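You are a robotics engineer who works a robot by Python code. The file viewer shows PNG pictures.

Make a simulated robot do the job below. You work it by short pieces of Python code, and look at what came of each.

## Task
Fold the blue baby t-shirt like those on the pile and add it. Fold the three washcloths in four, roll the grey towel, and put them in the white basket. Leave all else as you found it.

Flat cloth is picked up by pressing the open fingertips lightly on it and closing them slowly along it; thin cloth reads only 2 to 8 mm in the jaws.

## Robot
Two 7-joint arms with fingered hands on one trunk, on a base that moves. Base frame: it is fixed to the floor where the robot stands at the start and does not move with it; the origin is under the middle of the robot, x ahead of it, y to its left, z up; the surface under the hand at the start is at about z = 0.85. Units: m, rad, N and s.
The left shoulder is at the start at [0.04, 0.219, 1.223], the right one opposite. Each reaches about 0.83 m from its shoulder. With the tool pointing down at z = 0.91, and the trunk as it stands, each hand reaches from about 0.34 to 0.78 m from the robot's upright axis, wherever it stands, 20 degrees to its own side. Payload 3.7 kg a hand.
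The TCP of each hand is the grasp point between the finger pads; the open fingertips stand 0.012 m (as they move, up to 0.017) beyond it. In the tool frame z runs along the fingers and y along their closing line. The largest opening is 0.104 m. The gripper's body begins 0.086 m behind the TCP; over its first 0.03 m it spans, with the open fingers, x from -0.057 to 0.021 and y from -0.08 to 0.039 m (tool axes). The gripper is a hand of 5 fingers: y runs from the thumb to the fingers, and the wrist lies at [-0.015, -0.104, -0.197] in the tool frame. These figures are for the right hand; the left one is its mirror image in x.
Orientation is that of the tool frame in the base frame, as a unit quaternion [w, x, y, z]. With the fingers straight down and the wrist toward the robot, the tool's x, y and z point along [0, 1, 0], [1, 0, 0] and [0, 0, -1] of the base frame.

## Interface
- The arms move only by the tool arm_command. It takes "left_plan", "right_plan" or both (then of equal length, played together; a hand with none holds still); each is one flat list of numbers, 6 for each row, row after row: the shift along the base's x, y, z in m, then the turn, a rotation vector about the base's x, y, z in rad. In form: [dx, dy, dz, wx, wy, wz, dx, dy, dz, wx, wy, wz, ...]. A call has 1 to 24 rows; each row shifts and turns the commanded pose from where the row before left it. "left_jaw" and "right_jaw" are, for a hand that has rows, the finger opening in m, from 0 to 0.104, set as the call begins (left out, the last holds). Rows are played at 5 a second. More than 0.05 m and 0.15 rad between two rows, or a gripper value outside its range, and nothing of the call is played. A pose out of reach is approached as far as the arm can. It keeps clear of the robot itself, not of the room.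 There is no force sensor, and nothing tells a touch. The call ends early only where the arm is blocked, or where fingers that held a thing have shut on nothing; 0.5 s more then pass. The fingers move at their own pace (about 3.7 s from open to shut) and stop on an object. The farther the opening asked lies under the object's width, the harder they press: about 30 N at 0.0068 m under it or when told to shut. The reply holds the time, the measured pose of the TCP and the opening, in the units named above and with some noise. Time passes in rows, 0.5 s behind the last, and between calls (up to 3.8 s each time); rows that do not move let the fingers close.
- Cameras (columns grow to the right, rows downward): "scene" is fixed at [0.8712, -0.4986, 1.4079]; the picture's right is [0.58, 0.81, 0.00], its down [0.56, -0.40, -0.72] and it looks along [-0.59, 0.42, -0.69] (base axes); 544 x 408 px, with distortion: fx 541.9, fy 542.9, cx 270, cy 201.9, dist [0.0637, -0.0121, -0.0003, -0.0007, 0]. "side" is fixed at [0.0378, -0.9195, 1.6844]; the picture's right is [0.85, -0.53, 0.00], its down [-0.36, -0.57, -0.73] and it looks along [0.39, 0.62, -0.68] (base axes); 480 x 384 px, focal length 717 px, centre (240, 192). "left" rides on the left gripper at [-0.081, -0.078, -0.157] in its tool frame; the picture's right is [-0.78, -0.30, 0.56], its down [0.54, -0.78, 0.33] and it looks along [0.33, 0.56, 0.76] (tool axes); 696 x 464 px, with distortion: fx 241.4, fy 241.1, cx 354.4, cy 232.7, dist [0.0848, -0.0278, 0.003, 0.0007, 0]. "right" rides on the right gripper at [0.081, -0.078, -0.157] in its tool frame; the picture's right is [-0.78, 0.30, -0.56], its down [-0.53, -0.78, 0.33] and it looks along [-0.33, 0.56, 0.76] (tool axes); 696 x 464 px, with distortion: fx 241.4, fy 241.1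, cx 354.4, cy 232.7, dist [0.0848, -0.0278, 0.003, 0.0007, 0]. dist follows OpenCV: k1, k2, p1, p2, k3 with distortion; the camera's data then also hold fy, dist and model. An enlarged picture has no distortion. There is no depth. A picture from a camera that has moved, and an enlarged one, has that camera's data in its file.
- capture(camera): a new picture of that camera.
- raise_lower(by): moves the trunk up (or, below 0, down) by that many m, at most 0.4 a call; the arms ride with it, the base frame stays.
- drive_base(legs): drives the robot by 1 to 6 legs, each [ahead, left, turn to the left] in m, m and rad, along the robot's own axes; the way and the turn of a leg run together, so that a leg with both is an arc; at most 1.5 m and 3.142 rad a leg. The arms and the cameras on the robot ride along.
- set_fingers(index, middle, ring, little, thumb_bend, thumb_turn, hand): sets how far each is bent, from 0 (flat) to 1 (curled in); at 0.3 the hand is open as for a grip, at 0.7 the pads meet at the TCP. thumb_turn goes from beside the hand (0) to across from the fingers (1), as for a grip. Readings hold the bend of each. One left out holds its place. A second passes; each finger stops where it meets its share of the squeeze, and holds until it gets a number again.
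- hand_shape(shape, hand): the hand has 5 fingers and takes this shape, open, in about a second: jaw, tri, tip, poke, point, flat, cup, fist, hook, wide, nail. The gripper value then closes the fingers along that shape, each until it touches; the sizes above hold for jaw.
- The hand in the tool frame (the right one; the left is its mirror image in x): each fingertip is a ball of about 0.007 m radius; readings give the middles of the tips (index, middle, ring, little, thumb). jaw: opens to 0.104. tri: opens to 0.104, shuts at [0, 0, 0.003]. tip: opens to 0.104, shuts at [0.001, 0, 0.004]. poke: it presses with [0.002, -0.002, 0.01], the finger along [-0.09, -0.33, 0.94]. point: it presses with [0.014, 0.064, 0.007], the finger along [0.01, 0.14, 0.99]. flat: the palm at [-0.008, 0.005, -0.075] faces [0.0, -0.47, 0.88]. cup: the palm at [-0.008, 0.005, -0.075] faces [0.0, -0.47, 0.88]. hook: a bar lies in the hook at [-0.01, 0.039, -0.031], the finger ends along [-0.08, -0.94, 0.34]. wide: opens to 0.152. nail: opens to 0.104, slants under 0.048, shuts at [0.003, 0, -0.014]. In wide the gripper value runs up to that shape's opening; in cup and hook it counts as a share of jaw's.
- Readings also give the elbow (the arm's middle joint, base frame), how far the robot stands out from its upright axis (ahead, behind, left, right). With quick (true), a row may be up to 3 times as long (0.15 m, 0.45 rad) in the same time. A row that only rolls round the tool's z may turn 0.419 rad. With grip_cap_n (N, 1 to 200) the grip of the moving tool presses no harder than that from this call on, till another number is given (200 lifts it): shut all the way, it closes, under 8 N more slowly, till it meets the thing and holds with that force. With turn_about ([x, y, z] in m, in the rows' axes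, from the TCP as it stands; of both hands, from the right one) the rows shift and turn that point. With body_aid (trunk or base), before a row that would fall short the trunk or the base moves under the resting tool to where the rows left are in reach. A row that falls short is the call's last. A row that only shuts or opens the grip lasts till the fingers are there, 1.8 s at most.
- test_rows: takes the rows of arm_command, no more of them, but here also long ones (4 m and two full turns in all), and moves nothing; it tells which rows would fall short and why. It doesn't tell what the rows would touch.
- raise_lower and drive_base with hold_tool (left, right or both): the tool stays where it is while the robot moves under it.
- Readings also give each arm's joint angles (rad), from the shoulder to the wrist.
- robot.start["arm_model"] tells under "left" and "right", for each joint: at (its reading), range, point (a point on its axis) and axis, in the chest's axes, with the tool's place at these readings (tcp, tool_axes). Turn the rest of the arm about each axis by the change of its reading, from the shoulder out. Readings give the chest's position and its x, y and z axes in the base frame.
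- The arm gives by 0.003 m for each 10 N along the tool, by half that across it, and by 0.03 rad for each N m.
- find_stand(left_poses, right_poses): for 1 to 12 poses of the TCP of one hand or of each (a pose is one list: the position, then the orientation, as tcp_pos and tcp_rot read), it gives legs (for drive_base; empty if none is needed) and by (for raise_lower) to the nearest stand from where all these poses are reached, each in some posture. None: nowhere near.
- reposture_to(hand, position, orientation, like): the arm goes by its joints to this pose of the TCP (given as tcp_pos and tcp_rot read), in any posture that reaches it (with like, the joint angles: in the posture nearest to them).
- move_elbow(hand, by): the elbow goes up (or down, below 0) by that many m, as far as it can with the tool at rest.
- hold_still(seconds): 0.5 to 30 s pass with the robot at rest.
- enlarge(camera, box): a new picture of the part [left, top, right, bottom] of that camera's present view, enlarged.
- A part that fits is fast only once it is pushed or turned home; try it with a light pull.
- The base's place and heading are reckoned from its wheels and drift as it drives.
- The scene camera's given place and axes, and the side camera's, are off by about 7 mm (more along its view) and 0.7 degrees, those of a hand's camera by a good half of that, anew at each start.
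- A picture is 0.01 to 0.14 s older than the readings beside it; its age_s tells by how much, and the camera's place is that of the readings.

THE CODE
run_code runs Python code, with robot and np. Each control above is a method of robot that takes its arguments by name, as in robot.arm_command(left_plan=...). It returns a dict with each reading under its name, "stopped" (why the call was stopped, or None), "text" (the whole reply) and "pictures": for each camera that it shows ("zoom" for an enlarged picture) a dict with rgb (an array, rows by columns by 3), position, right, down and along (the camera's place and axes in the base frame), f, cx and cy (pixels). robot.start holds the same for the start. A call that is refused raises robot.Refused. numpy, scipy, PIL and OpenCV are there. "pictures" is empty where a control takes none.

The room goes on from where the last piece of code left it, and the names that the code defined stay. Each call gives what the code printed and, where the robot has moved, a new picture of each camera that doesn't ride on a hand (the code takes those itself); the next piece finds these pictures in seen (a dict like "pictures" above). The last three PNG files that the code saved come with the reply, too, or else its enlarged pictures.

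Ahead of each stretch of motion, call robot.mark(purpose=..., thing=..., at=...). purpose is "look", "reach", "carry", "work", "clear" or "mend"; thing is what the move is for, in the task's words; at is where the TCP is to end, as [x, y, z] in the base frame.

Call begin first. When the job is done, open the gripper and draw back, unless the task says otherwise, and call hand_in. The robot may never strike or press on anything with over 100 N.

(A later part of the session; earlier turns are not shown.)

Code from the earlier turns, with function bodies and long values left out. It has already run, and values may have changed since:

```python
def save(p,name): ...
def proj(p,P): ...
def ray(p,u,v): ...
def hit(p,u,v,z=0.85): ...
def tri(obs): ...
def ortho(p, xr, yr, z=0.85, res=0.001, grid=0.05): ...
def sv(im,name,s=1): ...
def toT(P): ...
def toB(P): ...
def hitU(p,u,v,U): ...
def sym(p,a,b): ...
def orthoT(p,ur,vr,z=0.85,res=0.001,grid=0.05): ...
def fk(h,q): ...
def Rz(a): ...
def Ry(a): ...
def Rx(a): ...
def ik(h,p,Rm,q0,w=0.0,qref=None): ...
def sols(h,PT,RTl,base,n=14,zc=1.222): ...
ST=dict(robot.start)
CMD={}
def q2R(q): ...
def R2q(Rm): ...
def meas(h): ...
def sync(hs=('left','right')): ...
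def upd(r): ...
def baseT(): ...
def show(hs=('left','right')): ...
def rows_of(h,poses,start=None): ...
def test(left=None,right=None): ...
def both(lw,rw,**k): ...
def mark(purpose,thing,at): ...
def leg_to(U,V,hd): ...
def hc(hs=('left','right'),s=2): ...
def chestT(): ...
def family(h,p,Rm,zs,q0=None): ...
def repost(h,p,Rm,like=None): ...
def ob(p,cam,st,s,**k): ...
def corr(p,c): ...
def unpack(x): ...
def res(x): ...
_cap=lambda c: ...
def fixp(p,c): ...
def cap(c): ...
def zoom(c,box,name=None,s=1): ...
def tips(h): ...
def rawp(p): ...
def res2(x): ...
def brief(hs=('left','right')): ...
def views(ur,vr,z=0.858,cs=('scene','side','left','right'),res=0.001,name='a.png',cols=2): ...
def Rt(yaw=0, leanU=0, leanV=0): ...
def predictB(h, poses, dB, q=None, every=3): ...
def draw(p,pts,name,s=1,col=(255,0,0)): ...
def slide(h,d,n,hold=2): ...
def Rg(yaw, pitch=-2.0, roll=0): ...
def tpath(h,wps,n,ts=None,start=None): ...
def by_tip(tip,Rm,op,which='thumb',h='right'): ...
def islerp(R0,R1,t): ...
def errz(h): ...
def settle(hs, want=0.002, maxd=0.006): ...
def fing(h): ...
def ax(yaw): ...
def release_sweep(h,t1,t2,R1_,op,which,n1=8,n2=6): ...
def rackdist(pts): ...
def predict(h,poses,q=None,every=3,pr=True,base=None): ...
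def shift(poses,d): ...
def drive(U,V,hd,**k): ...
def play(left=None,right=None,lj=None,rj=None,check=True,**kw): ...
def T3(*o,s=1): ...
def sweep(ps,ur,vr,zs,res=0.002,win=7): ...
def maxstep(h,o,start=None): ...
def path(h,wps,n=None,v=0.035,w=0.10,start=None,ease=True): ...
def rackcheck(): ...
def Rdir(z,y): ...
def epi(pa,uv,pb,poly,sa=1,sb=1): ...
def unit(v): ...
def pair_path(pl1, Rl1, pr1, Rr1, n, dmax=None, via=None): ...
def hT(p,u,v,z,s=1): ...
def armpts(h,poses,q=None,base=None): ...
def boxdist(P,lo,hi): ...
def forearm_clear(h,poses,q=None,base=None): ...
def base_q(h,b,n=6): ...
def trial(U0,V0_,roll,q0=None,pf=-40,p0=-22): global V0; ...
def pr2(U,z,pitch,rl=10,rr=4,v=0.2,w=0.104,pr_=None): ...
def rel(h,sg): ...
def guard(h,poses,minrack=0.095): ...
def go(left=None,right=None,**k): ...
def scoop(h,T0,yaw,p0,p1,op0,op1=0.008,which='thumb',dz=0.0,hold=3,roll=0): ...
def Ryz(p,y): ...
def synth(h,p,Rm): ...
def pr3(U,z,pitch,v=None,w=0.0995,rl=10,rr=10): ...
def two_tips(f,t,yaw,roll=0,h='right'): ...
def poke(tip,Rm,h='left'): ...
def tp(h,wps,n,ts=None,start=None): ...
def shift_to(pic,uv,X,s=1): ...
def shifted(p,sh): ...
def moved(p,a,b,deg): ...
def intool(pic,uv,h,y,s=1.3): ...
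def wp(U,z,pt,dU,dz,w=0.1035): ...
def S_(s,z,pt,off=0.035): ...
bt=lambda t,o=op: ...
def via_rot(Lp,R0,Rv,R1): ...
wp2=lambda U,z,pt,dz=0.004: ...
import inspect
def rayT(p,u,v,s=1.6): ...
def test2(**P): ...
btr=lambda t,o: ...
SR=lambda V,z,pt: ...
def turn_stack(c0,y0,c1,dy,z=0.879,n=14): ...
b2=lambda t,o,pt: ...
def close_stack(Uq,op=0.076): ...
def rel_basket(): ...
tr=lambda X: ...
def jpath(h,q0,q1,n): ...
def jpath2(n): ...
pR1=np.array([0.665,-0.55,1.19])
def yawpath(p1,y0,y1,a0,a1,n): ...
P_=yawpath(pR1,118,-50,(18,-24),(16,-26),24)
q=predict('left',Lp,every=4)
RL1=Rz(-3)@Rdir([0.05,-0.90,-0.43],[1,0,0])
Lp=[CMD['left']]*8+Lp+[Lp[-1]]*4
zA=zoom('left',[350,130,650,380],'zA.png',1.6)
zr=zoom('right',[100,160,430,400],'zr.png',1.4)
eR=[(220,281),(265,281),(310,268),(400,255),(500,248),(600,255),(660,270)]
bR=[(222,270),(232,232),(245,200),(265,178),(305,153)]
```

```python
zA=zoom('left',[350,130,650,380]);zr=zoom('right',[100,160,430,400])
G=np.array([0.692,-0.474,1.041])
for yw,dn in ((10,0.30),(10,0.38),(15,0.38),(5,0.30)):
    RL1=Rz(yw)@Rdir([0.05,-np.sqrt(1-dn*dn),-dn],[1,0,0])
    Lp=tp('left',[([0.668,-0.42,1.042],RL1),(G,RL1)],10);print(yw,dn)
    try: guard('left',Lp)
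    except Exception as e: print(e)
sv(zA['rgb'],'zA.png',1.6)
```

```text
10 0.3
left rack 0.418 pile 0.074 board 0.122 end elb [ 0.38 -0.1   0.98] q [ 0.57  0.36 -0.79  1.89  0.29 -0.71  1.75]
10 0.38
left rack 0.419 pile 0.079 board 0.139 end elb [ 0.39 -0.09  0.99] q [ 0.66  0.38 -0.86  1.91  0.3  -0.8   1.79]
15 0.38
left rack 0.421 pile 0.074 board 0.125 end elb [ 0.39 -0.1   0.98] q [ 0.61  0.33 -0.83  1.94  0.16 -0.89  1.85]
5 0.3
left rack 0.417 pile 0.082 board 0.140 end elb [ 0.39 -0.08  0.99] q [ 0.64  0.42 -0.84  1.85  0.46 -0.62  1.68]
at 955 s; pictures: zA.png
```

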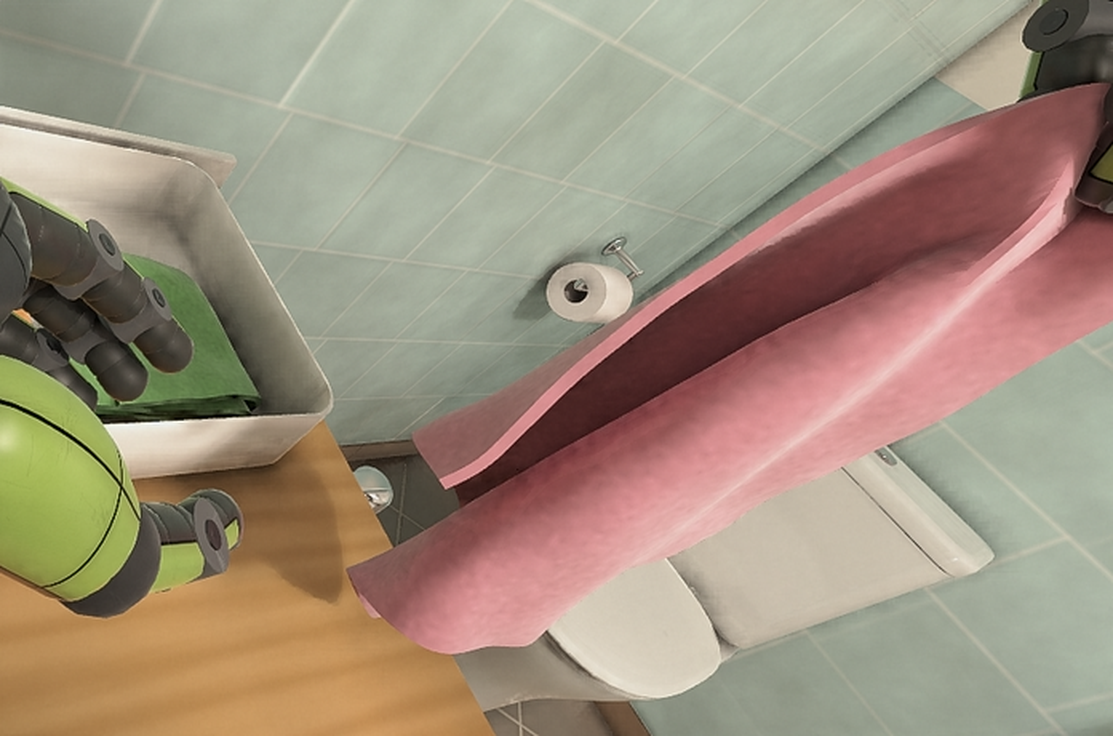

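```python
RL1=Rz(6)@Rdir([0.05,-0.94,-0.34],[1,0,0])
Lp=tp('left',[([0.672,-0.425,1.044],RL1)],7)
mark('reach','pink washcloth: second corner',G)
go(left=Lp+[Lp[-1]]);print(ST['left_joint angles'],toT(ST['left_elbow']))
zB=zoom('left',[320,170,540,360],'zB.png',1.6);zr=zoom('right',[100,160,330,330],'zr.png',1.4)
```

```text
left rack 0.417 pile 0.104 board 0.157 end elb [ 0.37 -0.03  1.01] q [ 0.62  0.59 -0.83  1.99  0.5  -0.65  1.73]
[0.637, 0.613, -0.855, 2.007, 0.468, -0.646, 1.778] [ 0.37  -0.025  1.016]
at 957 s; pictures: scene, side, zB.png, zr.png
```

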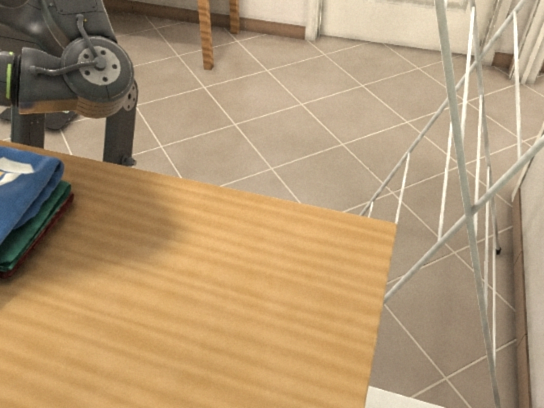

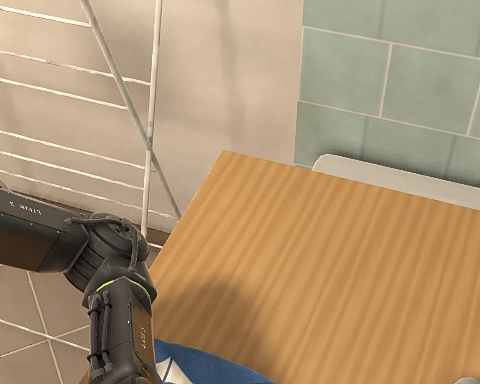

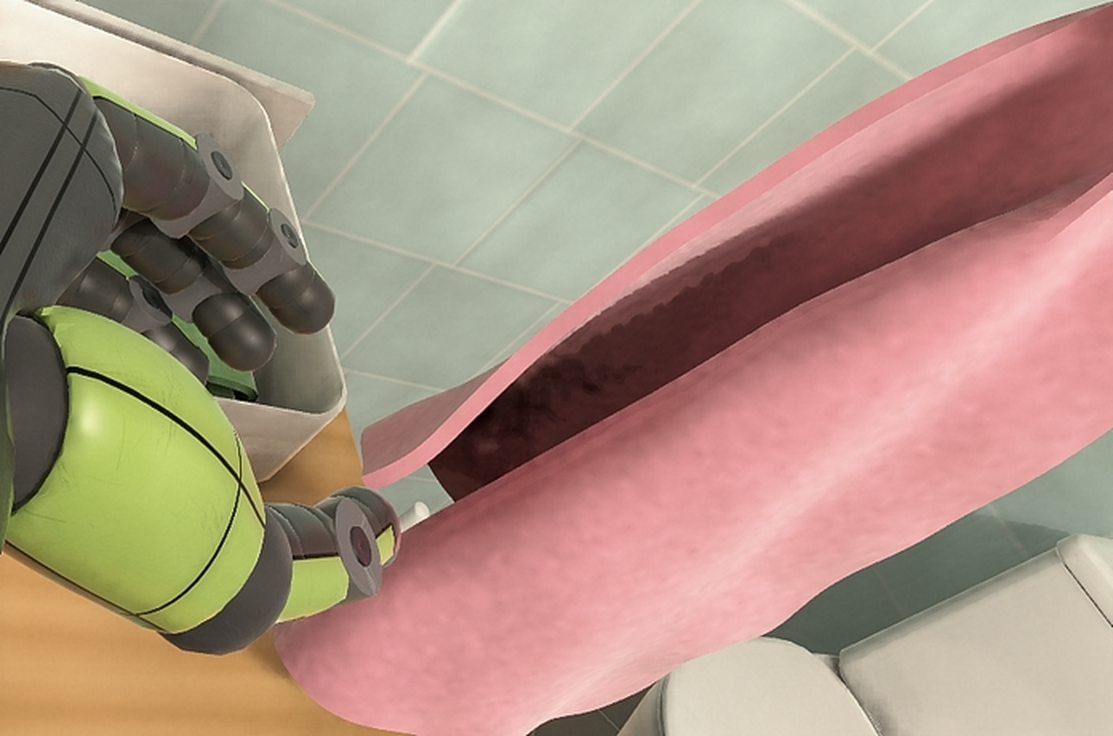

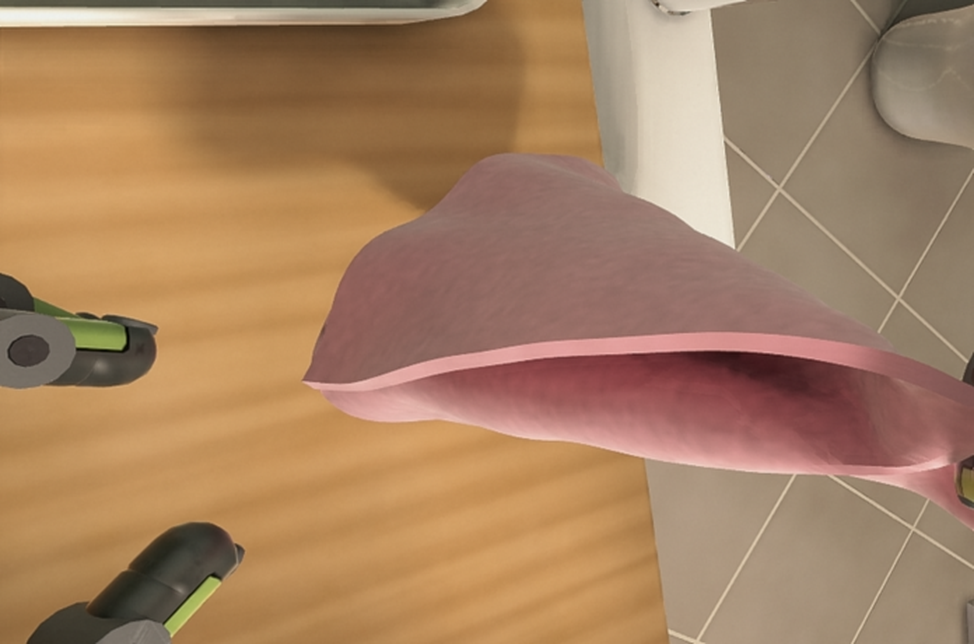

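```python
tl=tips('left');print(tl[0],tl[4],[np.round(proj(zr,toB(t))*1.4) for t in (tl[0],tl[4])],[np.round(proj(zB,toB(t))*1.6) for t in (tl[0],tl[4])])
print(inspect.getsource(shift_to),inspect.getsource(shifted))
def align(pic,obs,s):
    ds=[]
    for uv,X in obs:
        o_,d=rayT(pic,*uv,s=s);d=unit(d);v=X-o_;ds.append(v-d*(v@d))
    d=np.mean(ds,0);q=dict(pic);q['position']=toB(toT(pic['position'])+d);print('shift',d.round(4));return q
zr_=align(zr,[((122,350),tl[0]),((203,557),tl[4])],1.4)
B=T3((zB,368/1.6,484/1.6),(zr_,305/1.4,382/1.4));B2=T3((zB,368,484),(zA,443,483),s=1.6)
eR=[(305,382),(365,386),(420,370),(520,352),(620,343),(750,341),(860,352)]
for uv in [(420,458),(480,400),(560,328),(650,258)]: epi(zB,uv,zr_,eR,1.6,1.4)
print('bottom');epi(zB,(362,432),zr_,[(312,365),(330,305),(350,260),(385,232),(425,212)],1.6,1.4)
```

```text
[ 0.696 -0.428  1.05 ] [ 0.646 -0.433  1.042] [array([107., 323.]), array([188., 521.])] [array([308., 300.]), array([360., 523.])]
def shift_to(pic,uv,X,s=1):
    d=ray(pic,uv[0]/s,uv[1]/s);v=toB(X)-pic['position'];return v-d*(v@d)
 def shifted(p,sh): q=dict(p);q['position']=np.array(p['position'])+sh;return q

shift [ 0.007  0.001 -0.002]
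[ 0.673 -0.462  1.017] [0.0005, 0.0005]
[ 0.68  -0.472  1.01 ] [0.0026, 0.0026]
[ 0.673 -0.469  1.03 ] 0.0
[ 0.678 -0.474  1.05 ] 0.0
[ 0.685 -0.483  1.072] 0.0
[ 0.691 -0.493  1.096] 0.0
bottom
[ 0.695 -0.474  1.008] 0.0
at 957 s; pictures: none, as the robot has not moved
```

```python
upd(robot.move_elbow(hand='left',by=0.05));print(ST['left_joint angles'],toT(ST['left_elbow']))
G=np.array([0.692,-0.482,1.029])
Lp=tp('left',[([0.678,-0.455,1.036],RL1),([0.684,-0.476,1.031],RL1),(G,RL1)],7)
go(left=Lp+[Lp[-1]],lj=0.040);print(ST['left_joint angles'],toT(ST['left_elbow']))
zB=zoom('left',[290,180,490,350],'zB.png',1.6);zr=zoom('right',[100,160,330,330],'zr.png',1.4)
```

```text
[0.855, 0.723, -1.136, 2.009, 0.293, -0.565, 2.14] [0.394 0.    1.066]
left rack 0.472 pile 0.117 board 0.190 end elb [ 0.42 -0.05  1.04] q [ 0.87  0.52 -1.16  1.84  0.23 -0.59  2.13]
[0.846, 0.518, -1.138, 1.859, 0.234, -0.604, 2.108] [ 0.418 -0.053  1.041]
at 961 s; pictures: scene, side, zB.png, zr.png
```

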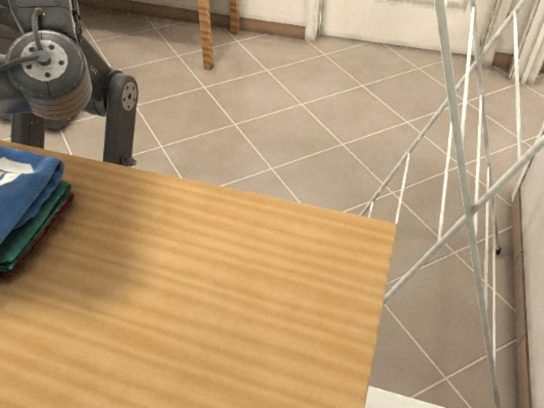

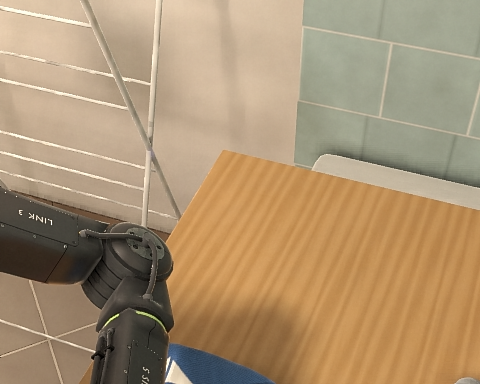

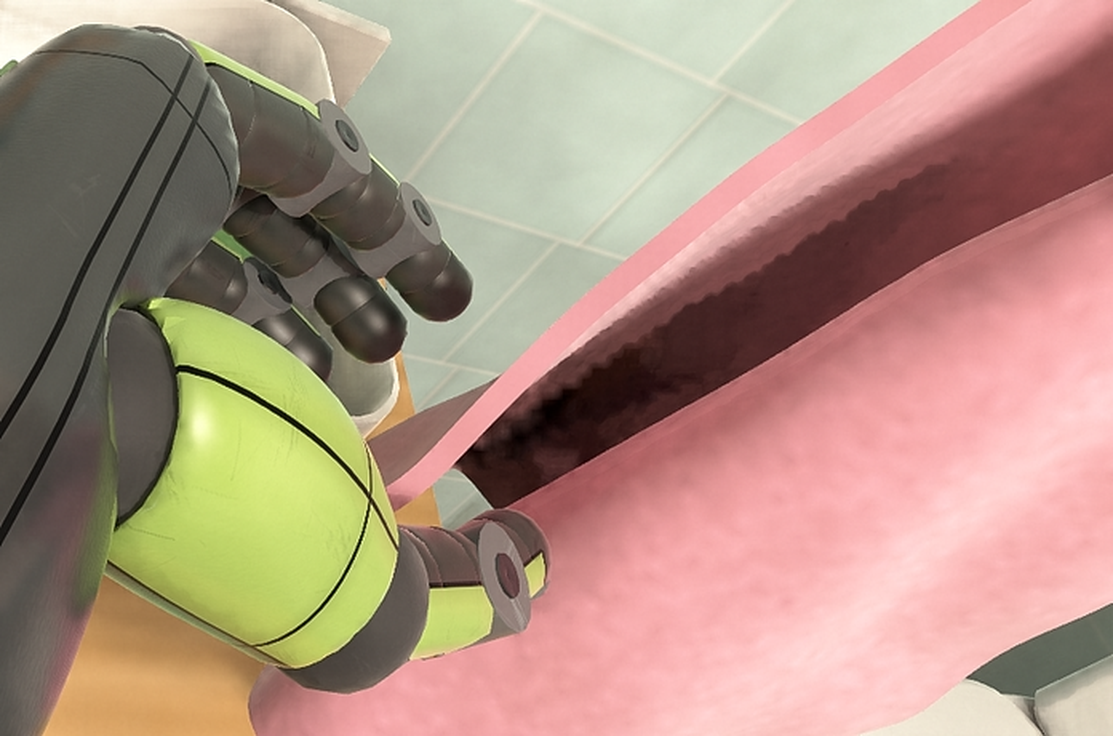

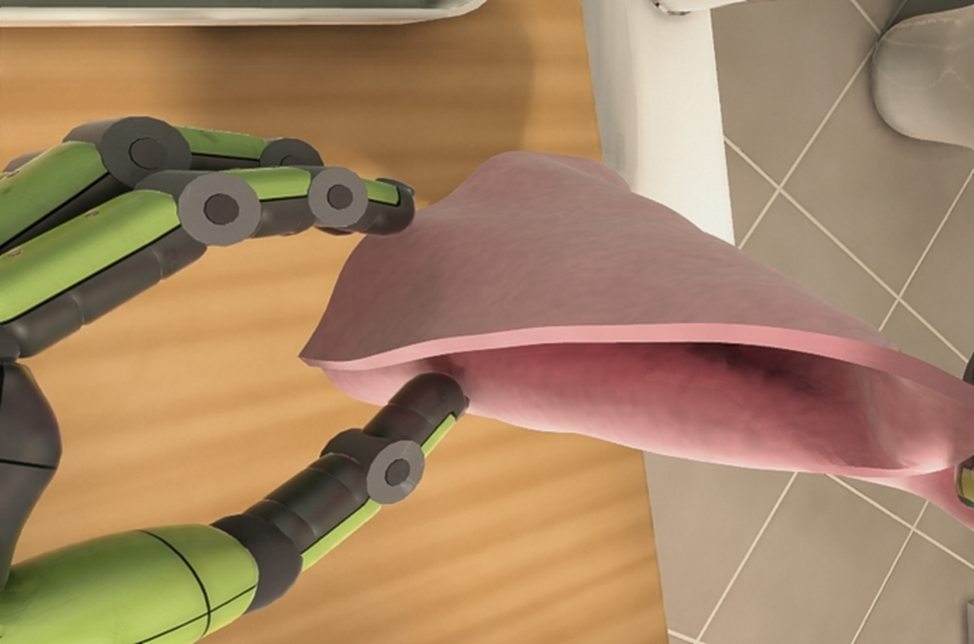

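```python
tl=tips('left');zr_=align(zr,[((386,207),tl[0]),((432,400),tl[4])],1.4);p,Rm=meas('left')
eR=[(301,358),(350,367),(420,348),(520,335),(620,332),(750,331),(860,350)]
for uv in [(392,505),(430,468),(490,400),(560,330),(650,252)]:
    X=epi(zB,uv,zr_,eR,1.6,1.4);print('   tool',np.round(Rm.T@(X-p),3))
o_,d=rayT(zr_,301,358,1.4)
for z in (1.008,1.014,1.02): X=o_+d*(z-o_[2])/d[2];print(np.round(Rm.T@(X-p),3),np.round(proj(zB,toB(X))*1.6))
for uv in [(330,295),(355,245)]:
    o_,d=rayT(zr_,*uv,s=1.4);X=o_+d*(1.006-o_[2])/d[2];print('bottom',np.round(Rm.T@(X-p),3))
```

```text
shift [ 0.007  0.001 -0.002]
[ 0.675 -0.472  1.019] 0.0001
   tool [ 0.013 -0.014 -0.008]
[ 0.678 -0.475  1.028] 0.0001
   tool [ 0.004 -0.012 -0.007]
[ 0.683 -0.478  1.044] 0.0001
   tool [-0.013 -0.008 -0.009]
[ 0.687 -0.483  1.06 ] 0.0
   tool [-0.03  -0.004 -0.01 ]
[ 0.691 -0.489  1.079] 0.0
   tool [-0.05 -0.   -0.01]
[ 0.027 -0.011 -0.012] [318. 517.]
[ 0.021 -0.009 -0.014] [329. 492.]
[ 0.016 -0.007 -0.017] [341. 467.]
bottom [0.025 0.003 0.   ]
bottom [0.021 0.014 0.009]
at 961 s; pictures: none, as the robot has not moved
```

```python
go(left=slide('left',RL1@np.array([0,0.002,0.008]),2,hold=8),lj=0.0);brief(['left'])
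zB=zoom('left',[290,180,490,350],'zB.png',1.6);zr=zoom('right',[100,160,330,330],'zr.png',1.4)
V0=-0.526
(pl,Rl),(pr,Rr)=pr3(0.562,1.122,-6,w=0.104)
print(np.linalg.norm(CMD['left'][0]-CMD['right'][0]))
P=pair_path(pl,Rl,pr,Rr,18,dmax=0.008)
P['left']=via_rot(P['left'],CMD['left'][1],Rg(-5,0,-45),Rl)
print(maxstep('left',P['left']),maxstep('right',P['right']),test2(**P))
predict('left',P['left'],every=4);predict('right',P['right'],every=4)
```

```text
left rack 0.509 pile 0.112 board 0.186 end elb [ 0.42 -0.06  1.04] q [ 0.86  0.49 -1.15  1.82  0.23 -0.59  2.1 ]
left cmd [0.6952, -0.4891, 1.0263] err [-1.2  0.1  0.3] rot [-0.1  0.2  0.4] open 0.0 tipz [1.0308, 1.0122, 0.9995, 0.991, 1.0258] [0.69, 0.71, 0.72, 0.72, 0.7, 1.0]
0.17722105873177285
0.5242110151178988 0.5772631325249511 every row is in reach
0 [ 0.692 -0.487  1.027] elb [ 0.43  -0.054  1.05 ] q [ 0.9   0.51 -1.19  1.83  0.26 -0.59  2.1 ] e 0.0000
4 [ 0.669 -0.47   1.039] elb [ 0.445 -0.029  1.099] q [ 1.08  0.6  -1.3   1.94  0.48 -0.72  1.97] e 0.0000
8 [ 0.631 -0.447  1.063] elb [ 0.459 -0.018  1.156] q [ 1.31  0.64 -1.37  2.1   0.71 -1.    1.83] e 0.0000
12 [ 0.591 -0.429  1.095] elb [ 0.48  -0.039  1.216] q [ 1.54  0.56 -1.39  2.21  0.89 -1.37  1.79] e 0.0000
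16 [ 0.565 -0.423  1.119] elb [ 0.496 -0.079  1.264] q [ 1.7   0.42 -1.41  2.23  1.03 -1.64  1.81] e 0.0000
17 [ 0.562 -0.422  1.122] elb [ 0.498 -0.087  1.272] q [ 1.73  0.4  -1.41  2.22  1.04 -1.68  1.81] e 0.0000
left rack 0.481 worst err 0.0000 lowest elbow over board 1.05 end elb [ 0.498 -0.087  1.272] q [ 1.73  0.4  -1.41  2.22  1.04 -1.68  1.81]
0 [ 0.663 -0.552  1.19 ] elb [ 0.471 -0.673  1.39 ] q [ 2.16  0.19 -2.02  1.15  1.84 -1.94  1.41] e 0.0000
4 [ 0.643 -0.572  1.183] elb [ 0.446 -0.736  1.401] q [ 2.23  0.4  -1.98  1.5   1.78 -1.78  1.47] e 0.0000
8 [ 0.614 -0.599  1.167] elb [ 0.401 -0.821  1.386] q [ 2.29  0.7  -1.94  1.92  1.62 -1.56  1.48] e 0.0000
12 [ 0.585 -0.62   1.143] elb [ 0.344 -0.893  1.337] q [ 2.29  1.03 -1.94  2.25  1.41 -1.34  1.41] e 0.0000
16 [ 0.568 -0.629  1.124] elb [ 0.298 -0.928  1.29 ] q [ 2.26  1.26 -1.96  2.4   1.26 -1.18  1.29] e 0.0000
17 [ 0.566 -0.63   1.122] elb [ 0.292 -0.931  1.285] q [ 2.25  1.29 -1.97  2.42  1.25 -1.15  1.28] e 0.0000
right rack 0.899 worst err 0.0000 lowest elbow over board 1.30 end elb [ 0.292 -0.931  1.285] q [ 2.25  1.29 -1.97  2.42  1.25 -1.15  1.28]
at 965 s; pictures: scene, side, zB.png, zr.png
```

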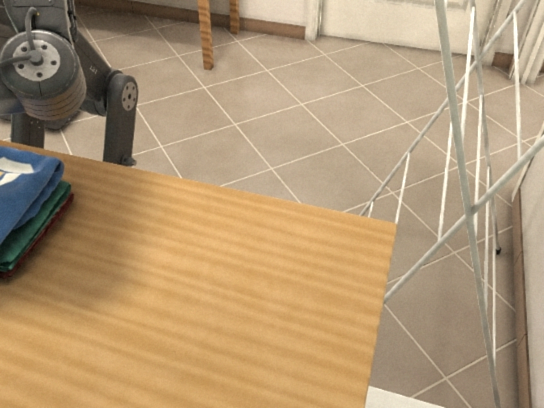

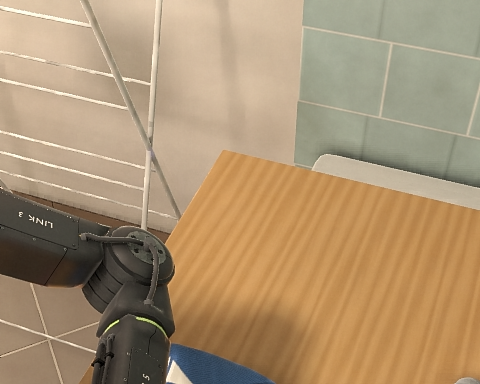

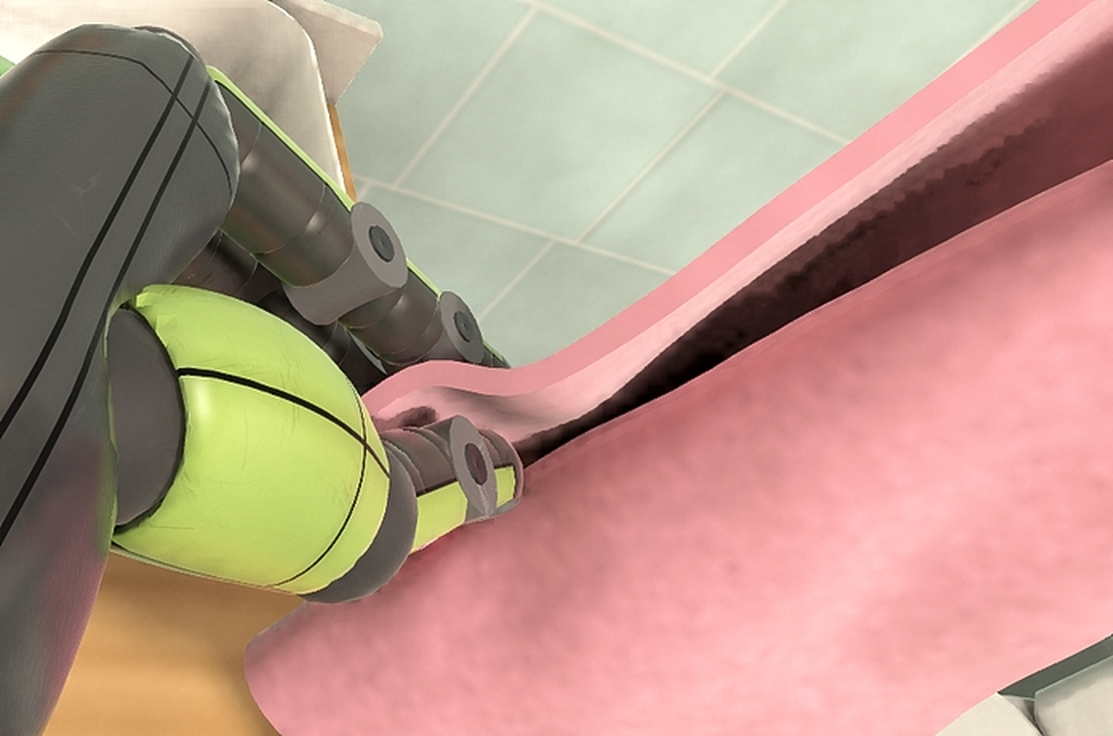

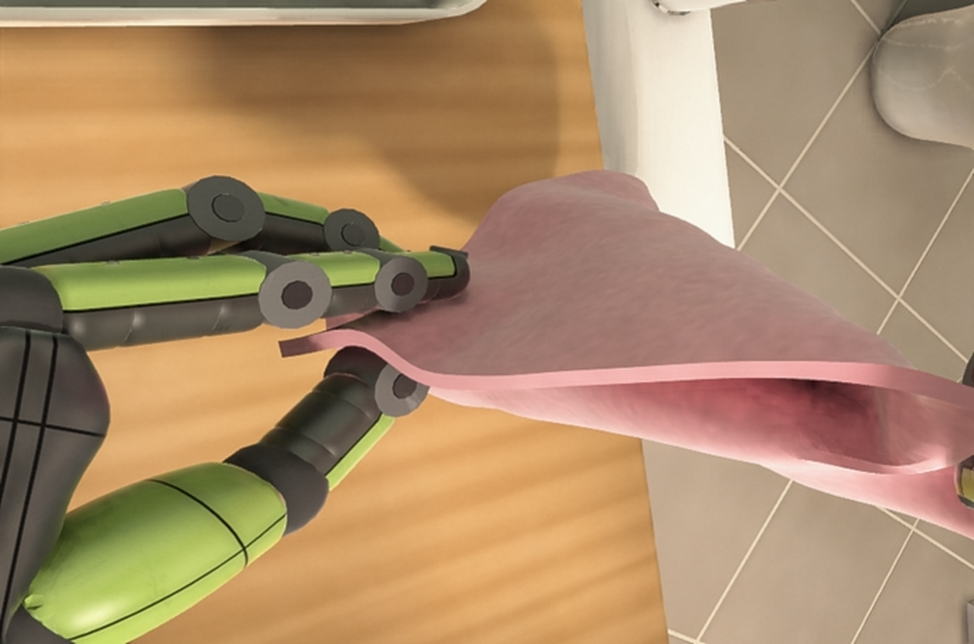

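```python
(pl,Rl),(pr,Rr)=pr3(0.562,1.118,-6,w=0.098)
P=pair_path(pl,Rl,pr,Rr,16,dmax=0.006)
P['left']=via_rot(P['left'],CMD['left'][1],Rg(-5,0,-45),Rl)
mark('work','pink washcloth: spread it by two corners',pr)
go(**P);robot.hold_still(seconds=0.5)
zl=zoom('left',[330,50,696,370],'zl.png',1.6); zr=zoom('right',[0,80,400,360],'zr.png',1.6)
print(meas('left')[0],meas('right')[0],ST['right_joint angles'],toT(ST['right_elbow']))
```

```text
left rack 0.482 pile 0.124 board 0.198 end elb [ 0.5  -0.09  1.27] q [ 1.72  0.38 -1.42  2.21  1.03 -1.69  1.82]
right rack 0.899 pile 0.543 board 0.447 end elb [ 0.3  -0.93  1.29] q [ 2.24  1.27 -1.97  2.42  1.22 -1.15  1.31]
[ 0.56  -0.431  1.118] [ 0.565 -0.626  1.119] [2.295, 1.255, -2.025, 2.428, 1.23, -1.14, 1.335] [ 0.295 -0.93   1.294]
at 970 s; pictures: scene, side, zl.png, zr.png
```

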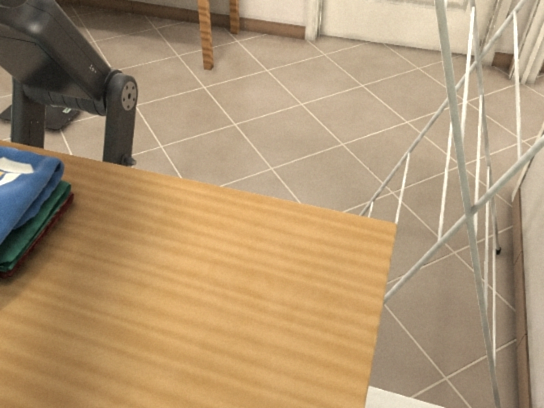

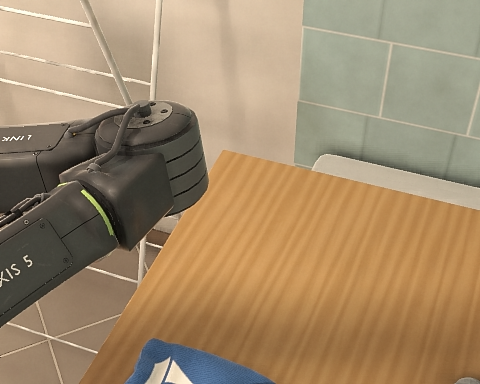

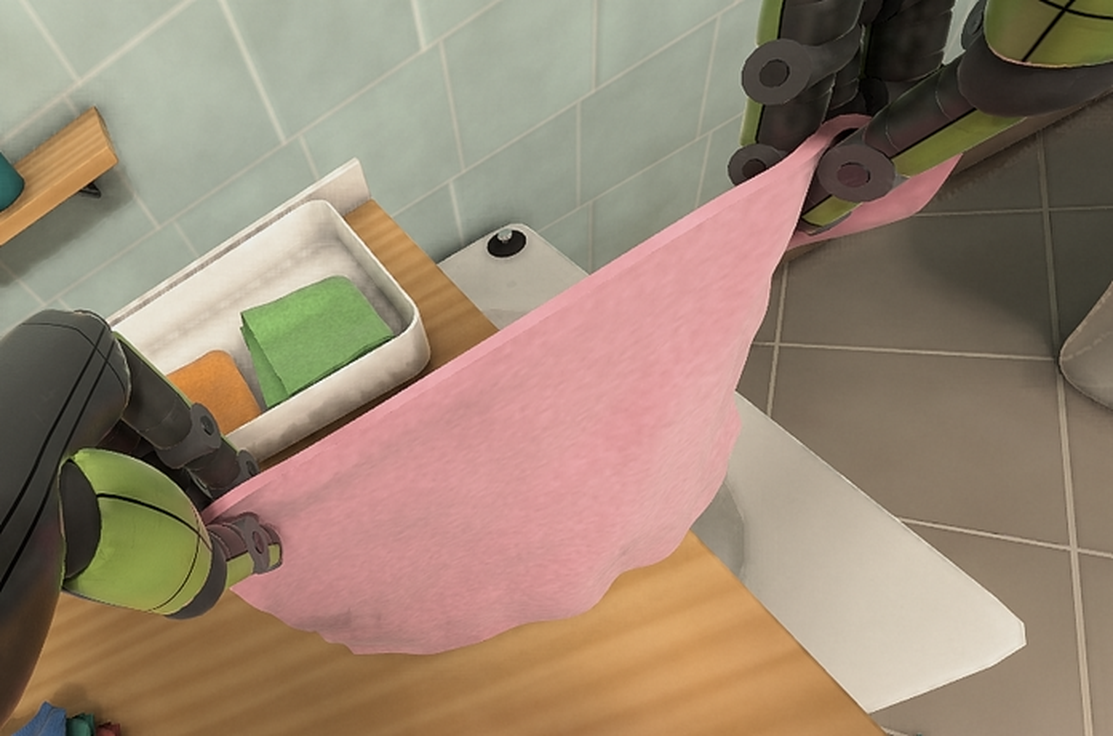

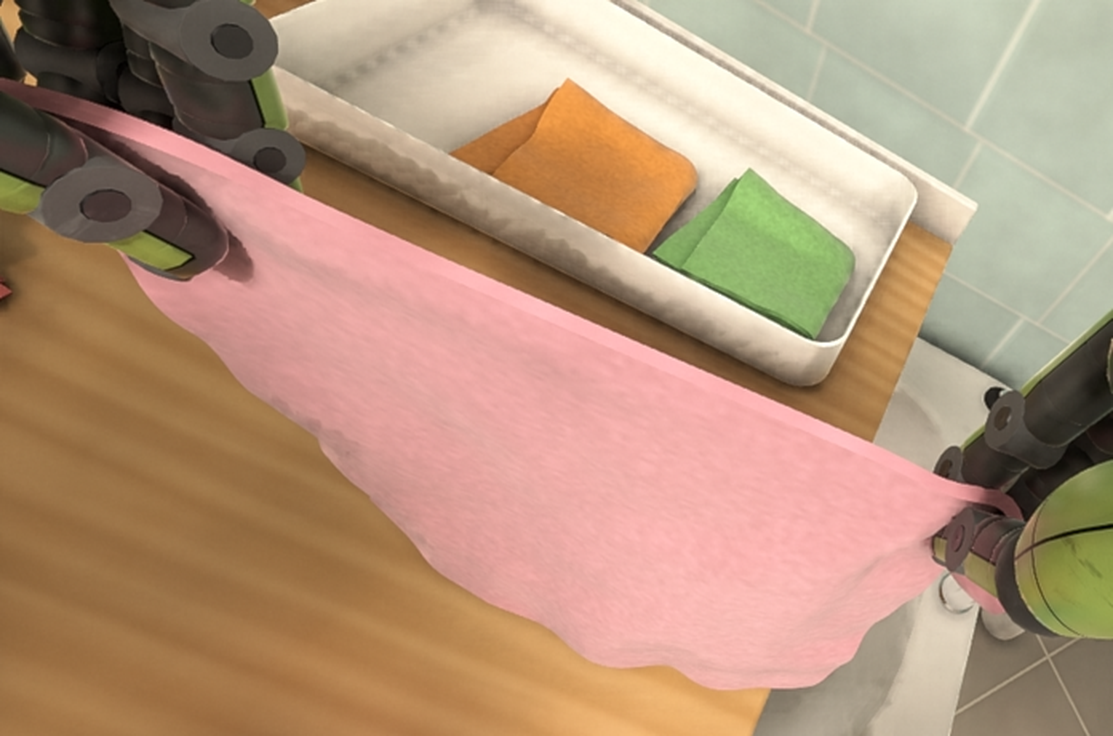

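```python
(pl,Rl),(pr,Rr)=pr3(0.562,1.118,-6,w=0.0925)
go(left=slide('left',pl-CMD['left'][0],2),right=slide('right',pr-CMD['right'][0],2))
l=cap('left');r=cap('right');sv(l['rgb'],'l.png',1.6);sv(r['rgb'],'r.png',1.6)
zl=zoom('left',[540,60,696,200],'zl.png',1.4)
brief()
```

```text
left rack 0.506 pile 0.341 board 0.416 end elb [ 0.5  -0.1   1.27] q [ 1.71  0.37 -1.42  2.2   1.02 -1.68  1.82]
right rack 0.929 pile 0.596 board 0.447 end elb [ 0.3  -0.93  1.3 ] q [ 2.28  1.23 -2.03  2.42  1.22 -1.13  1.35]
left cmd [0.562, -0.4335, 1.118] err [-0.7 -0.3 -0. ] rot [ 0.  -0.2 -0. ] open 0.0 tipz [1.1146, 1.1114, 1.1129, 1.1232, 1.1134] [0.69, 0.71, 0.72, 0.72, 0.7, 1.0]
right cmd [0.566, -0.6185, 1.118] err [-0.1 -0.1  1.3] rot [ 0.5 -0.2 -0.1] open 0.0 tipz [1.1161, 1.1132, 1.1146, 1.1242, 1.117] [0.69, 0.7, 0.72, 0.72, 0.7, 1.0]
at 972 s; pictures: scene, side, l.png, r.png, zl.png
```

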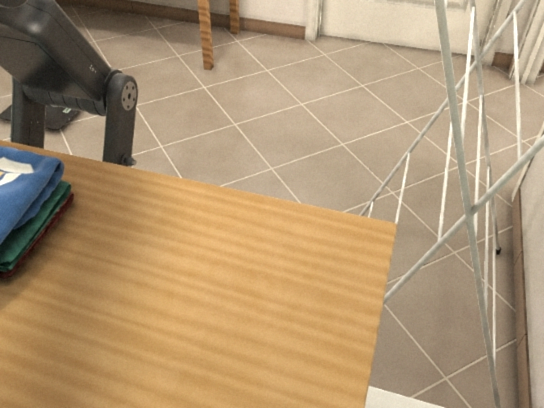

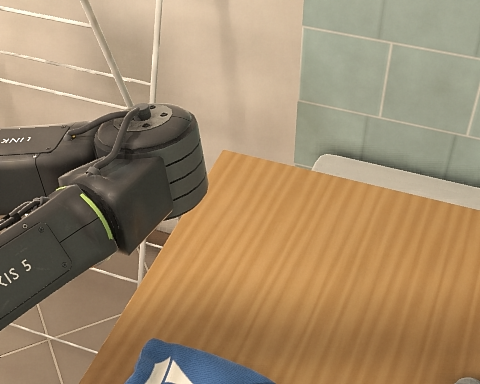

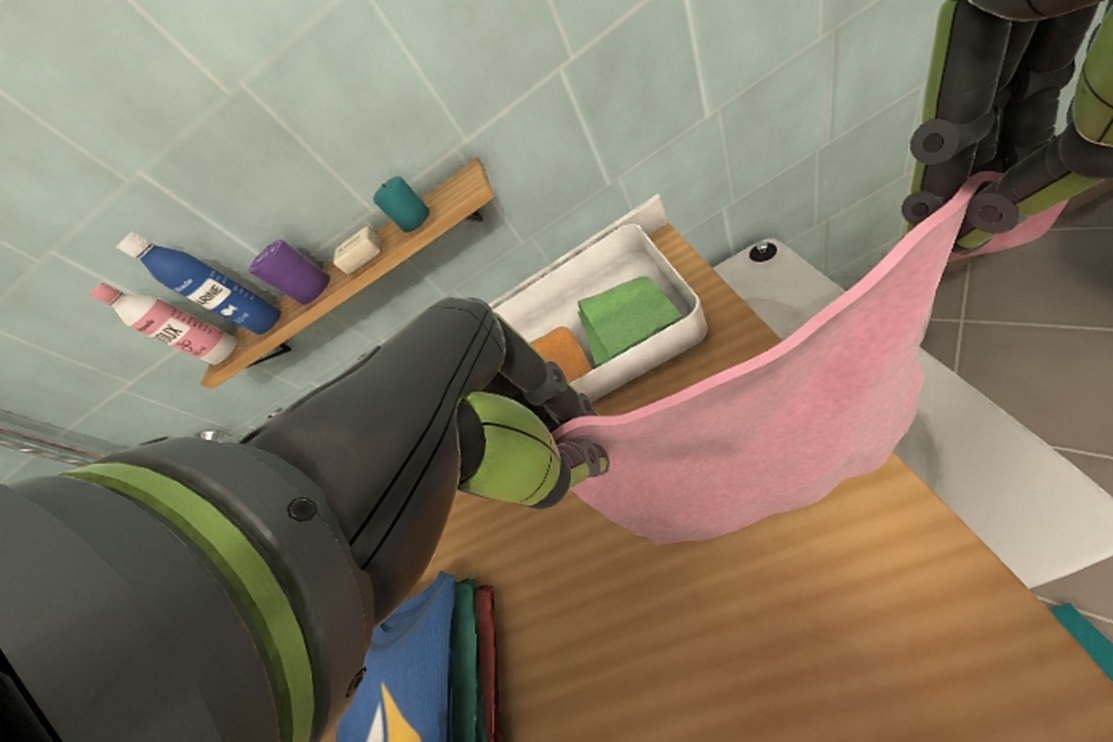

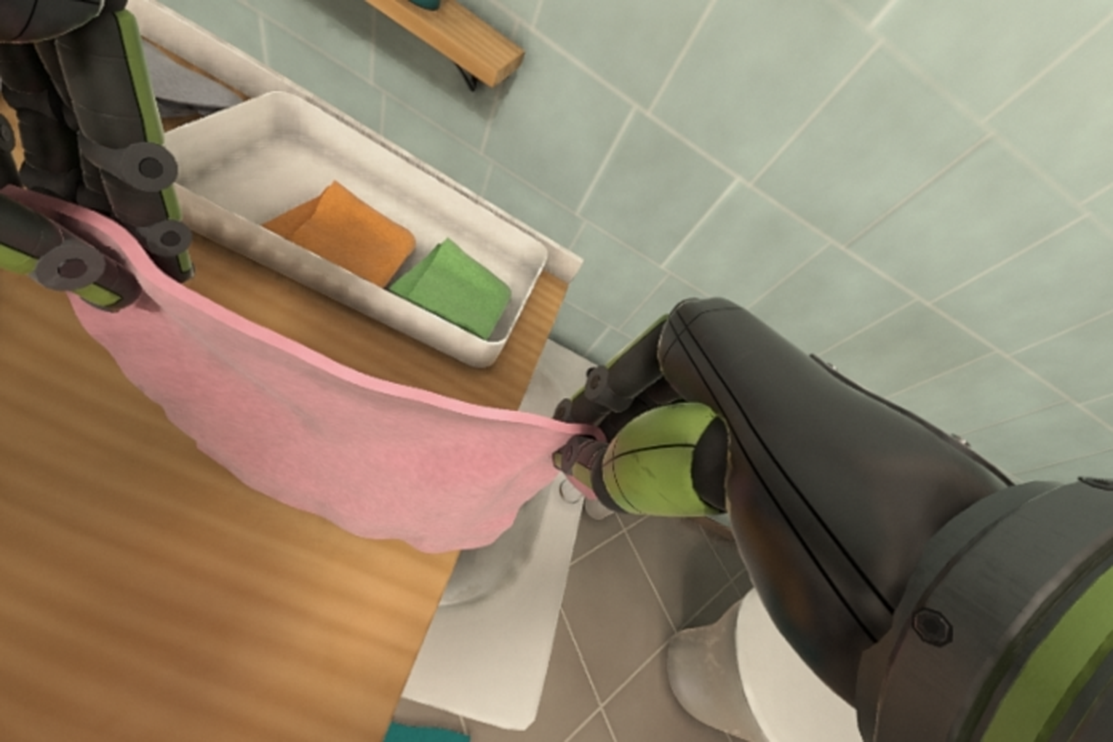

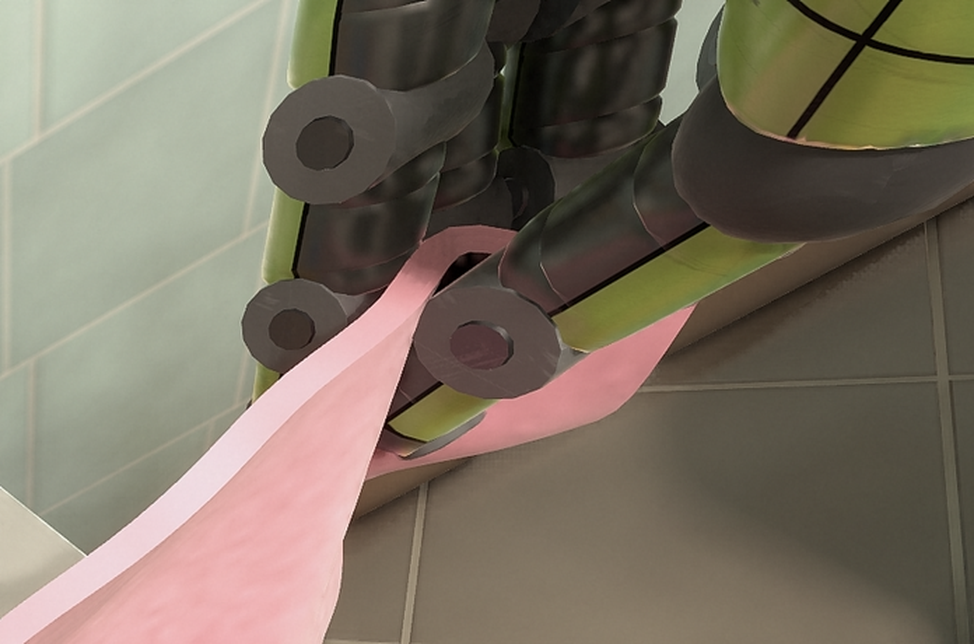

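```python
zl=zoom('left',[350,190,600,360],'zl.png',1.6); zr=zoom('right',[40,180,360,370],'zr.png',1.6)
print(toT(zl['position']),toT(zr['position']))
for P_ in ([0.562,-0.40,0.885],[0.562,-0.65,0.885],[0.562,-0.526,0.885],[0.60,-0.42,0.89],[0.60,-0.63,0.89]):
    print(P_,np.round(proj(zl,toB(P_))*1.6),np.round(proj(zr,toB(P_))*1.6))
```

```text
[ 0.457 -0.482  1.286] [ 0.47  -0.565  1.283]
[0.562, -0.4, 0.885] [284. 655.] [299. 372.]
[0.562, -0.65, 0.885] [1002.  337.] [916. 631.]
[0.562, -0.526, 0.885] [622. 505.] [630. 512.]
[0.6, -0.42, 0.89] [288. 529.] [428. 309.]
[0.6, -0.63, 0.89] [849. 267.] [911. 523.]
at 972 s; pictures: zl.png, zr.png
```

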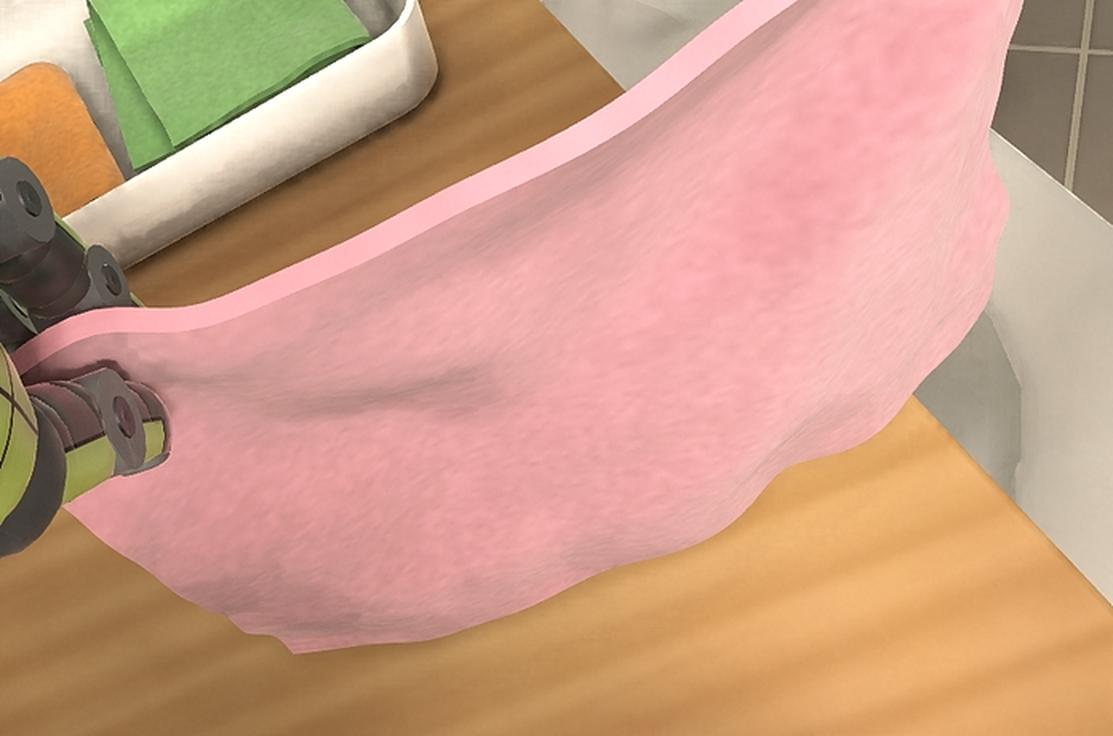

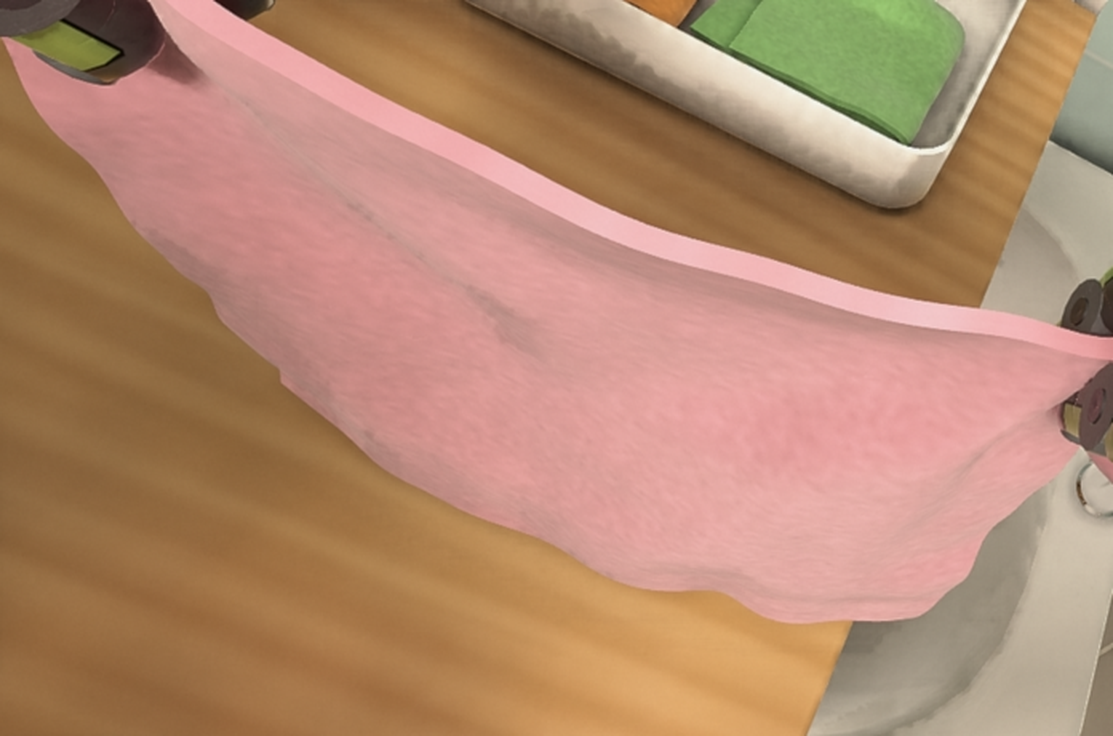

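```python
T3((zl,295,653),(zr,280,378),s=1.6)
z3=zoom('left',[540,60,696,200]); z4=zoom('right',[320,230,410,330],'z4.png',1.3); z5=zoom('left',[310,230,410,330],'z5.png',1.3)
for uv in [(620,408),(695,305),(430,240),(510,235),(370,477)]: print(uv,[np.round(intool(z3,uv,'right',y,1.4),3) for y in (-0.015,-0.008,0,0.006)])
print(np.round(intool(r,(560,427),'right',0.0,1.6),3),np.round(intool(r,(595,430),'right',0.0,1.6),3),np.round(intool(l,(580,421),'left',0.0,1.6),3),np.round(intool(l,(555,432),'left',0.0,1.6),3))
```

```text
[ 0.551 -0.41   0.918] [0.001, 0.001]
(620, 408) [array([-0.018, -0.015,  0.002]), array([-0.036, -0.008,  0.016]), array([-0.055,  0.   ,  0.032]), array([-0.07 ,  0.006,  0.045])]
(695, 305) [array([-0.015, -0.015, -0.016]), array([-0.032, -0.008, -0.004]), array([-0.051,  0.   ,  0.01 ]), array([-0.065,  0.006,  0.021])]
(430, 240) [array([ 0.04 , -0.015, -0.051]), array([ 0.029, -0.008, -0.042]), array([ 0.015,  0.   , -0.031]), array([ 0.005,  0.006, -0.023])]
(510, 235) [array([ 0.029, -0.015, -0.046]), array([ 0.016, -0.008, -0.036]), array([ 0.001,  0.   , -0.025]), array([-0.01 ,  0.006, -0.017])]
(370, 477) [array([ 0.023, -0.015, -0.008]), array([ 0.01 , -0.008,  0.005]), array([-0.005,  0.   ,  0.02 ]), array([-0.016,  0.006,  0.032])]
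[ 0.014  0.    -0.014] [ 0.005 -0.    -0.028] [-0.009  0.    -0.015] [ 0.003  0.    -0.019]
at 972 s; pictures: z4.png, z5.png
```

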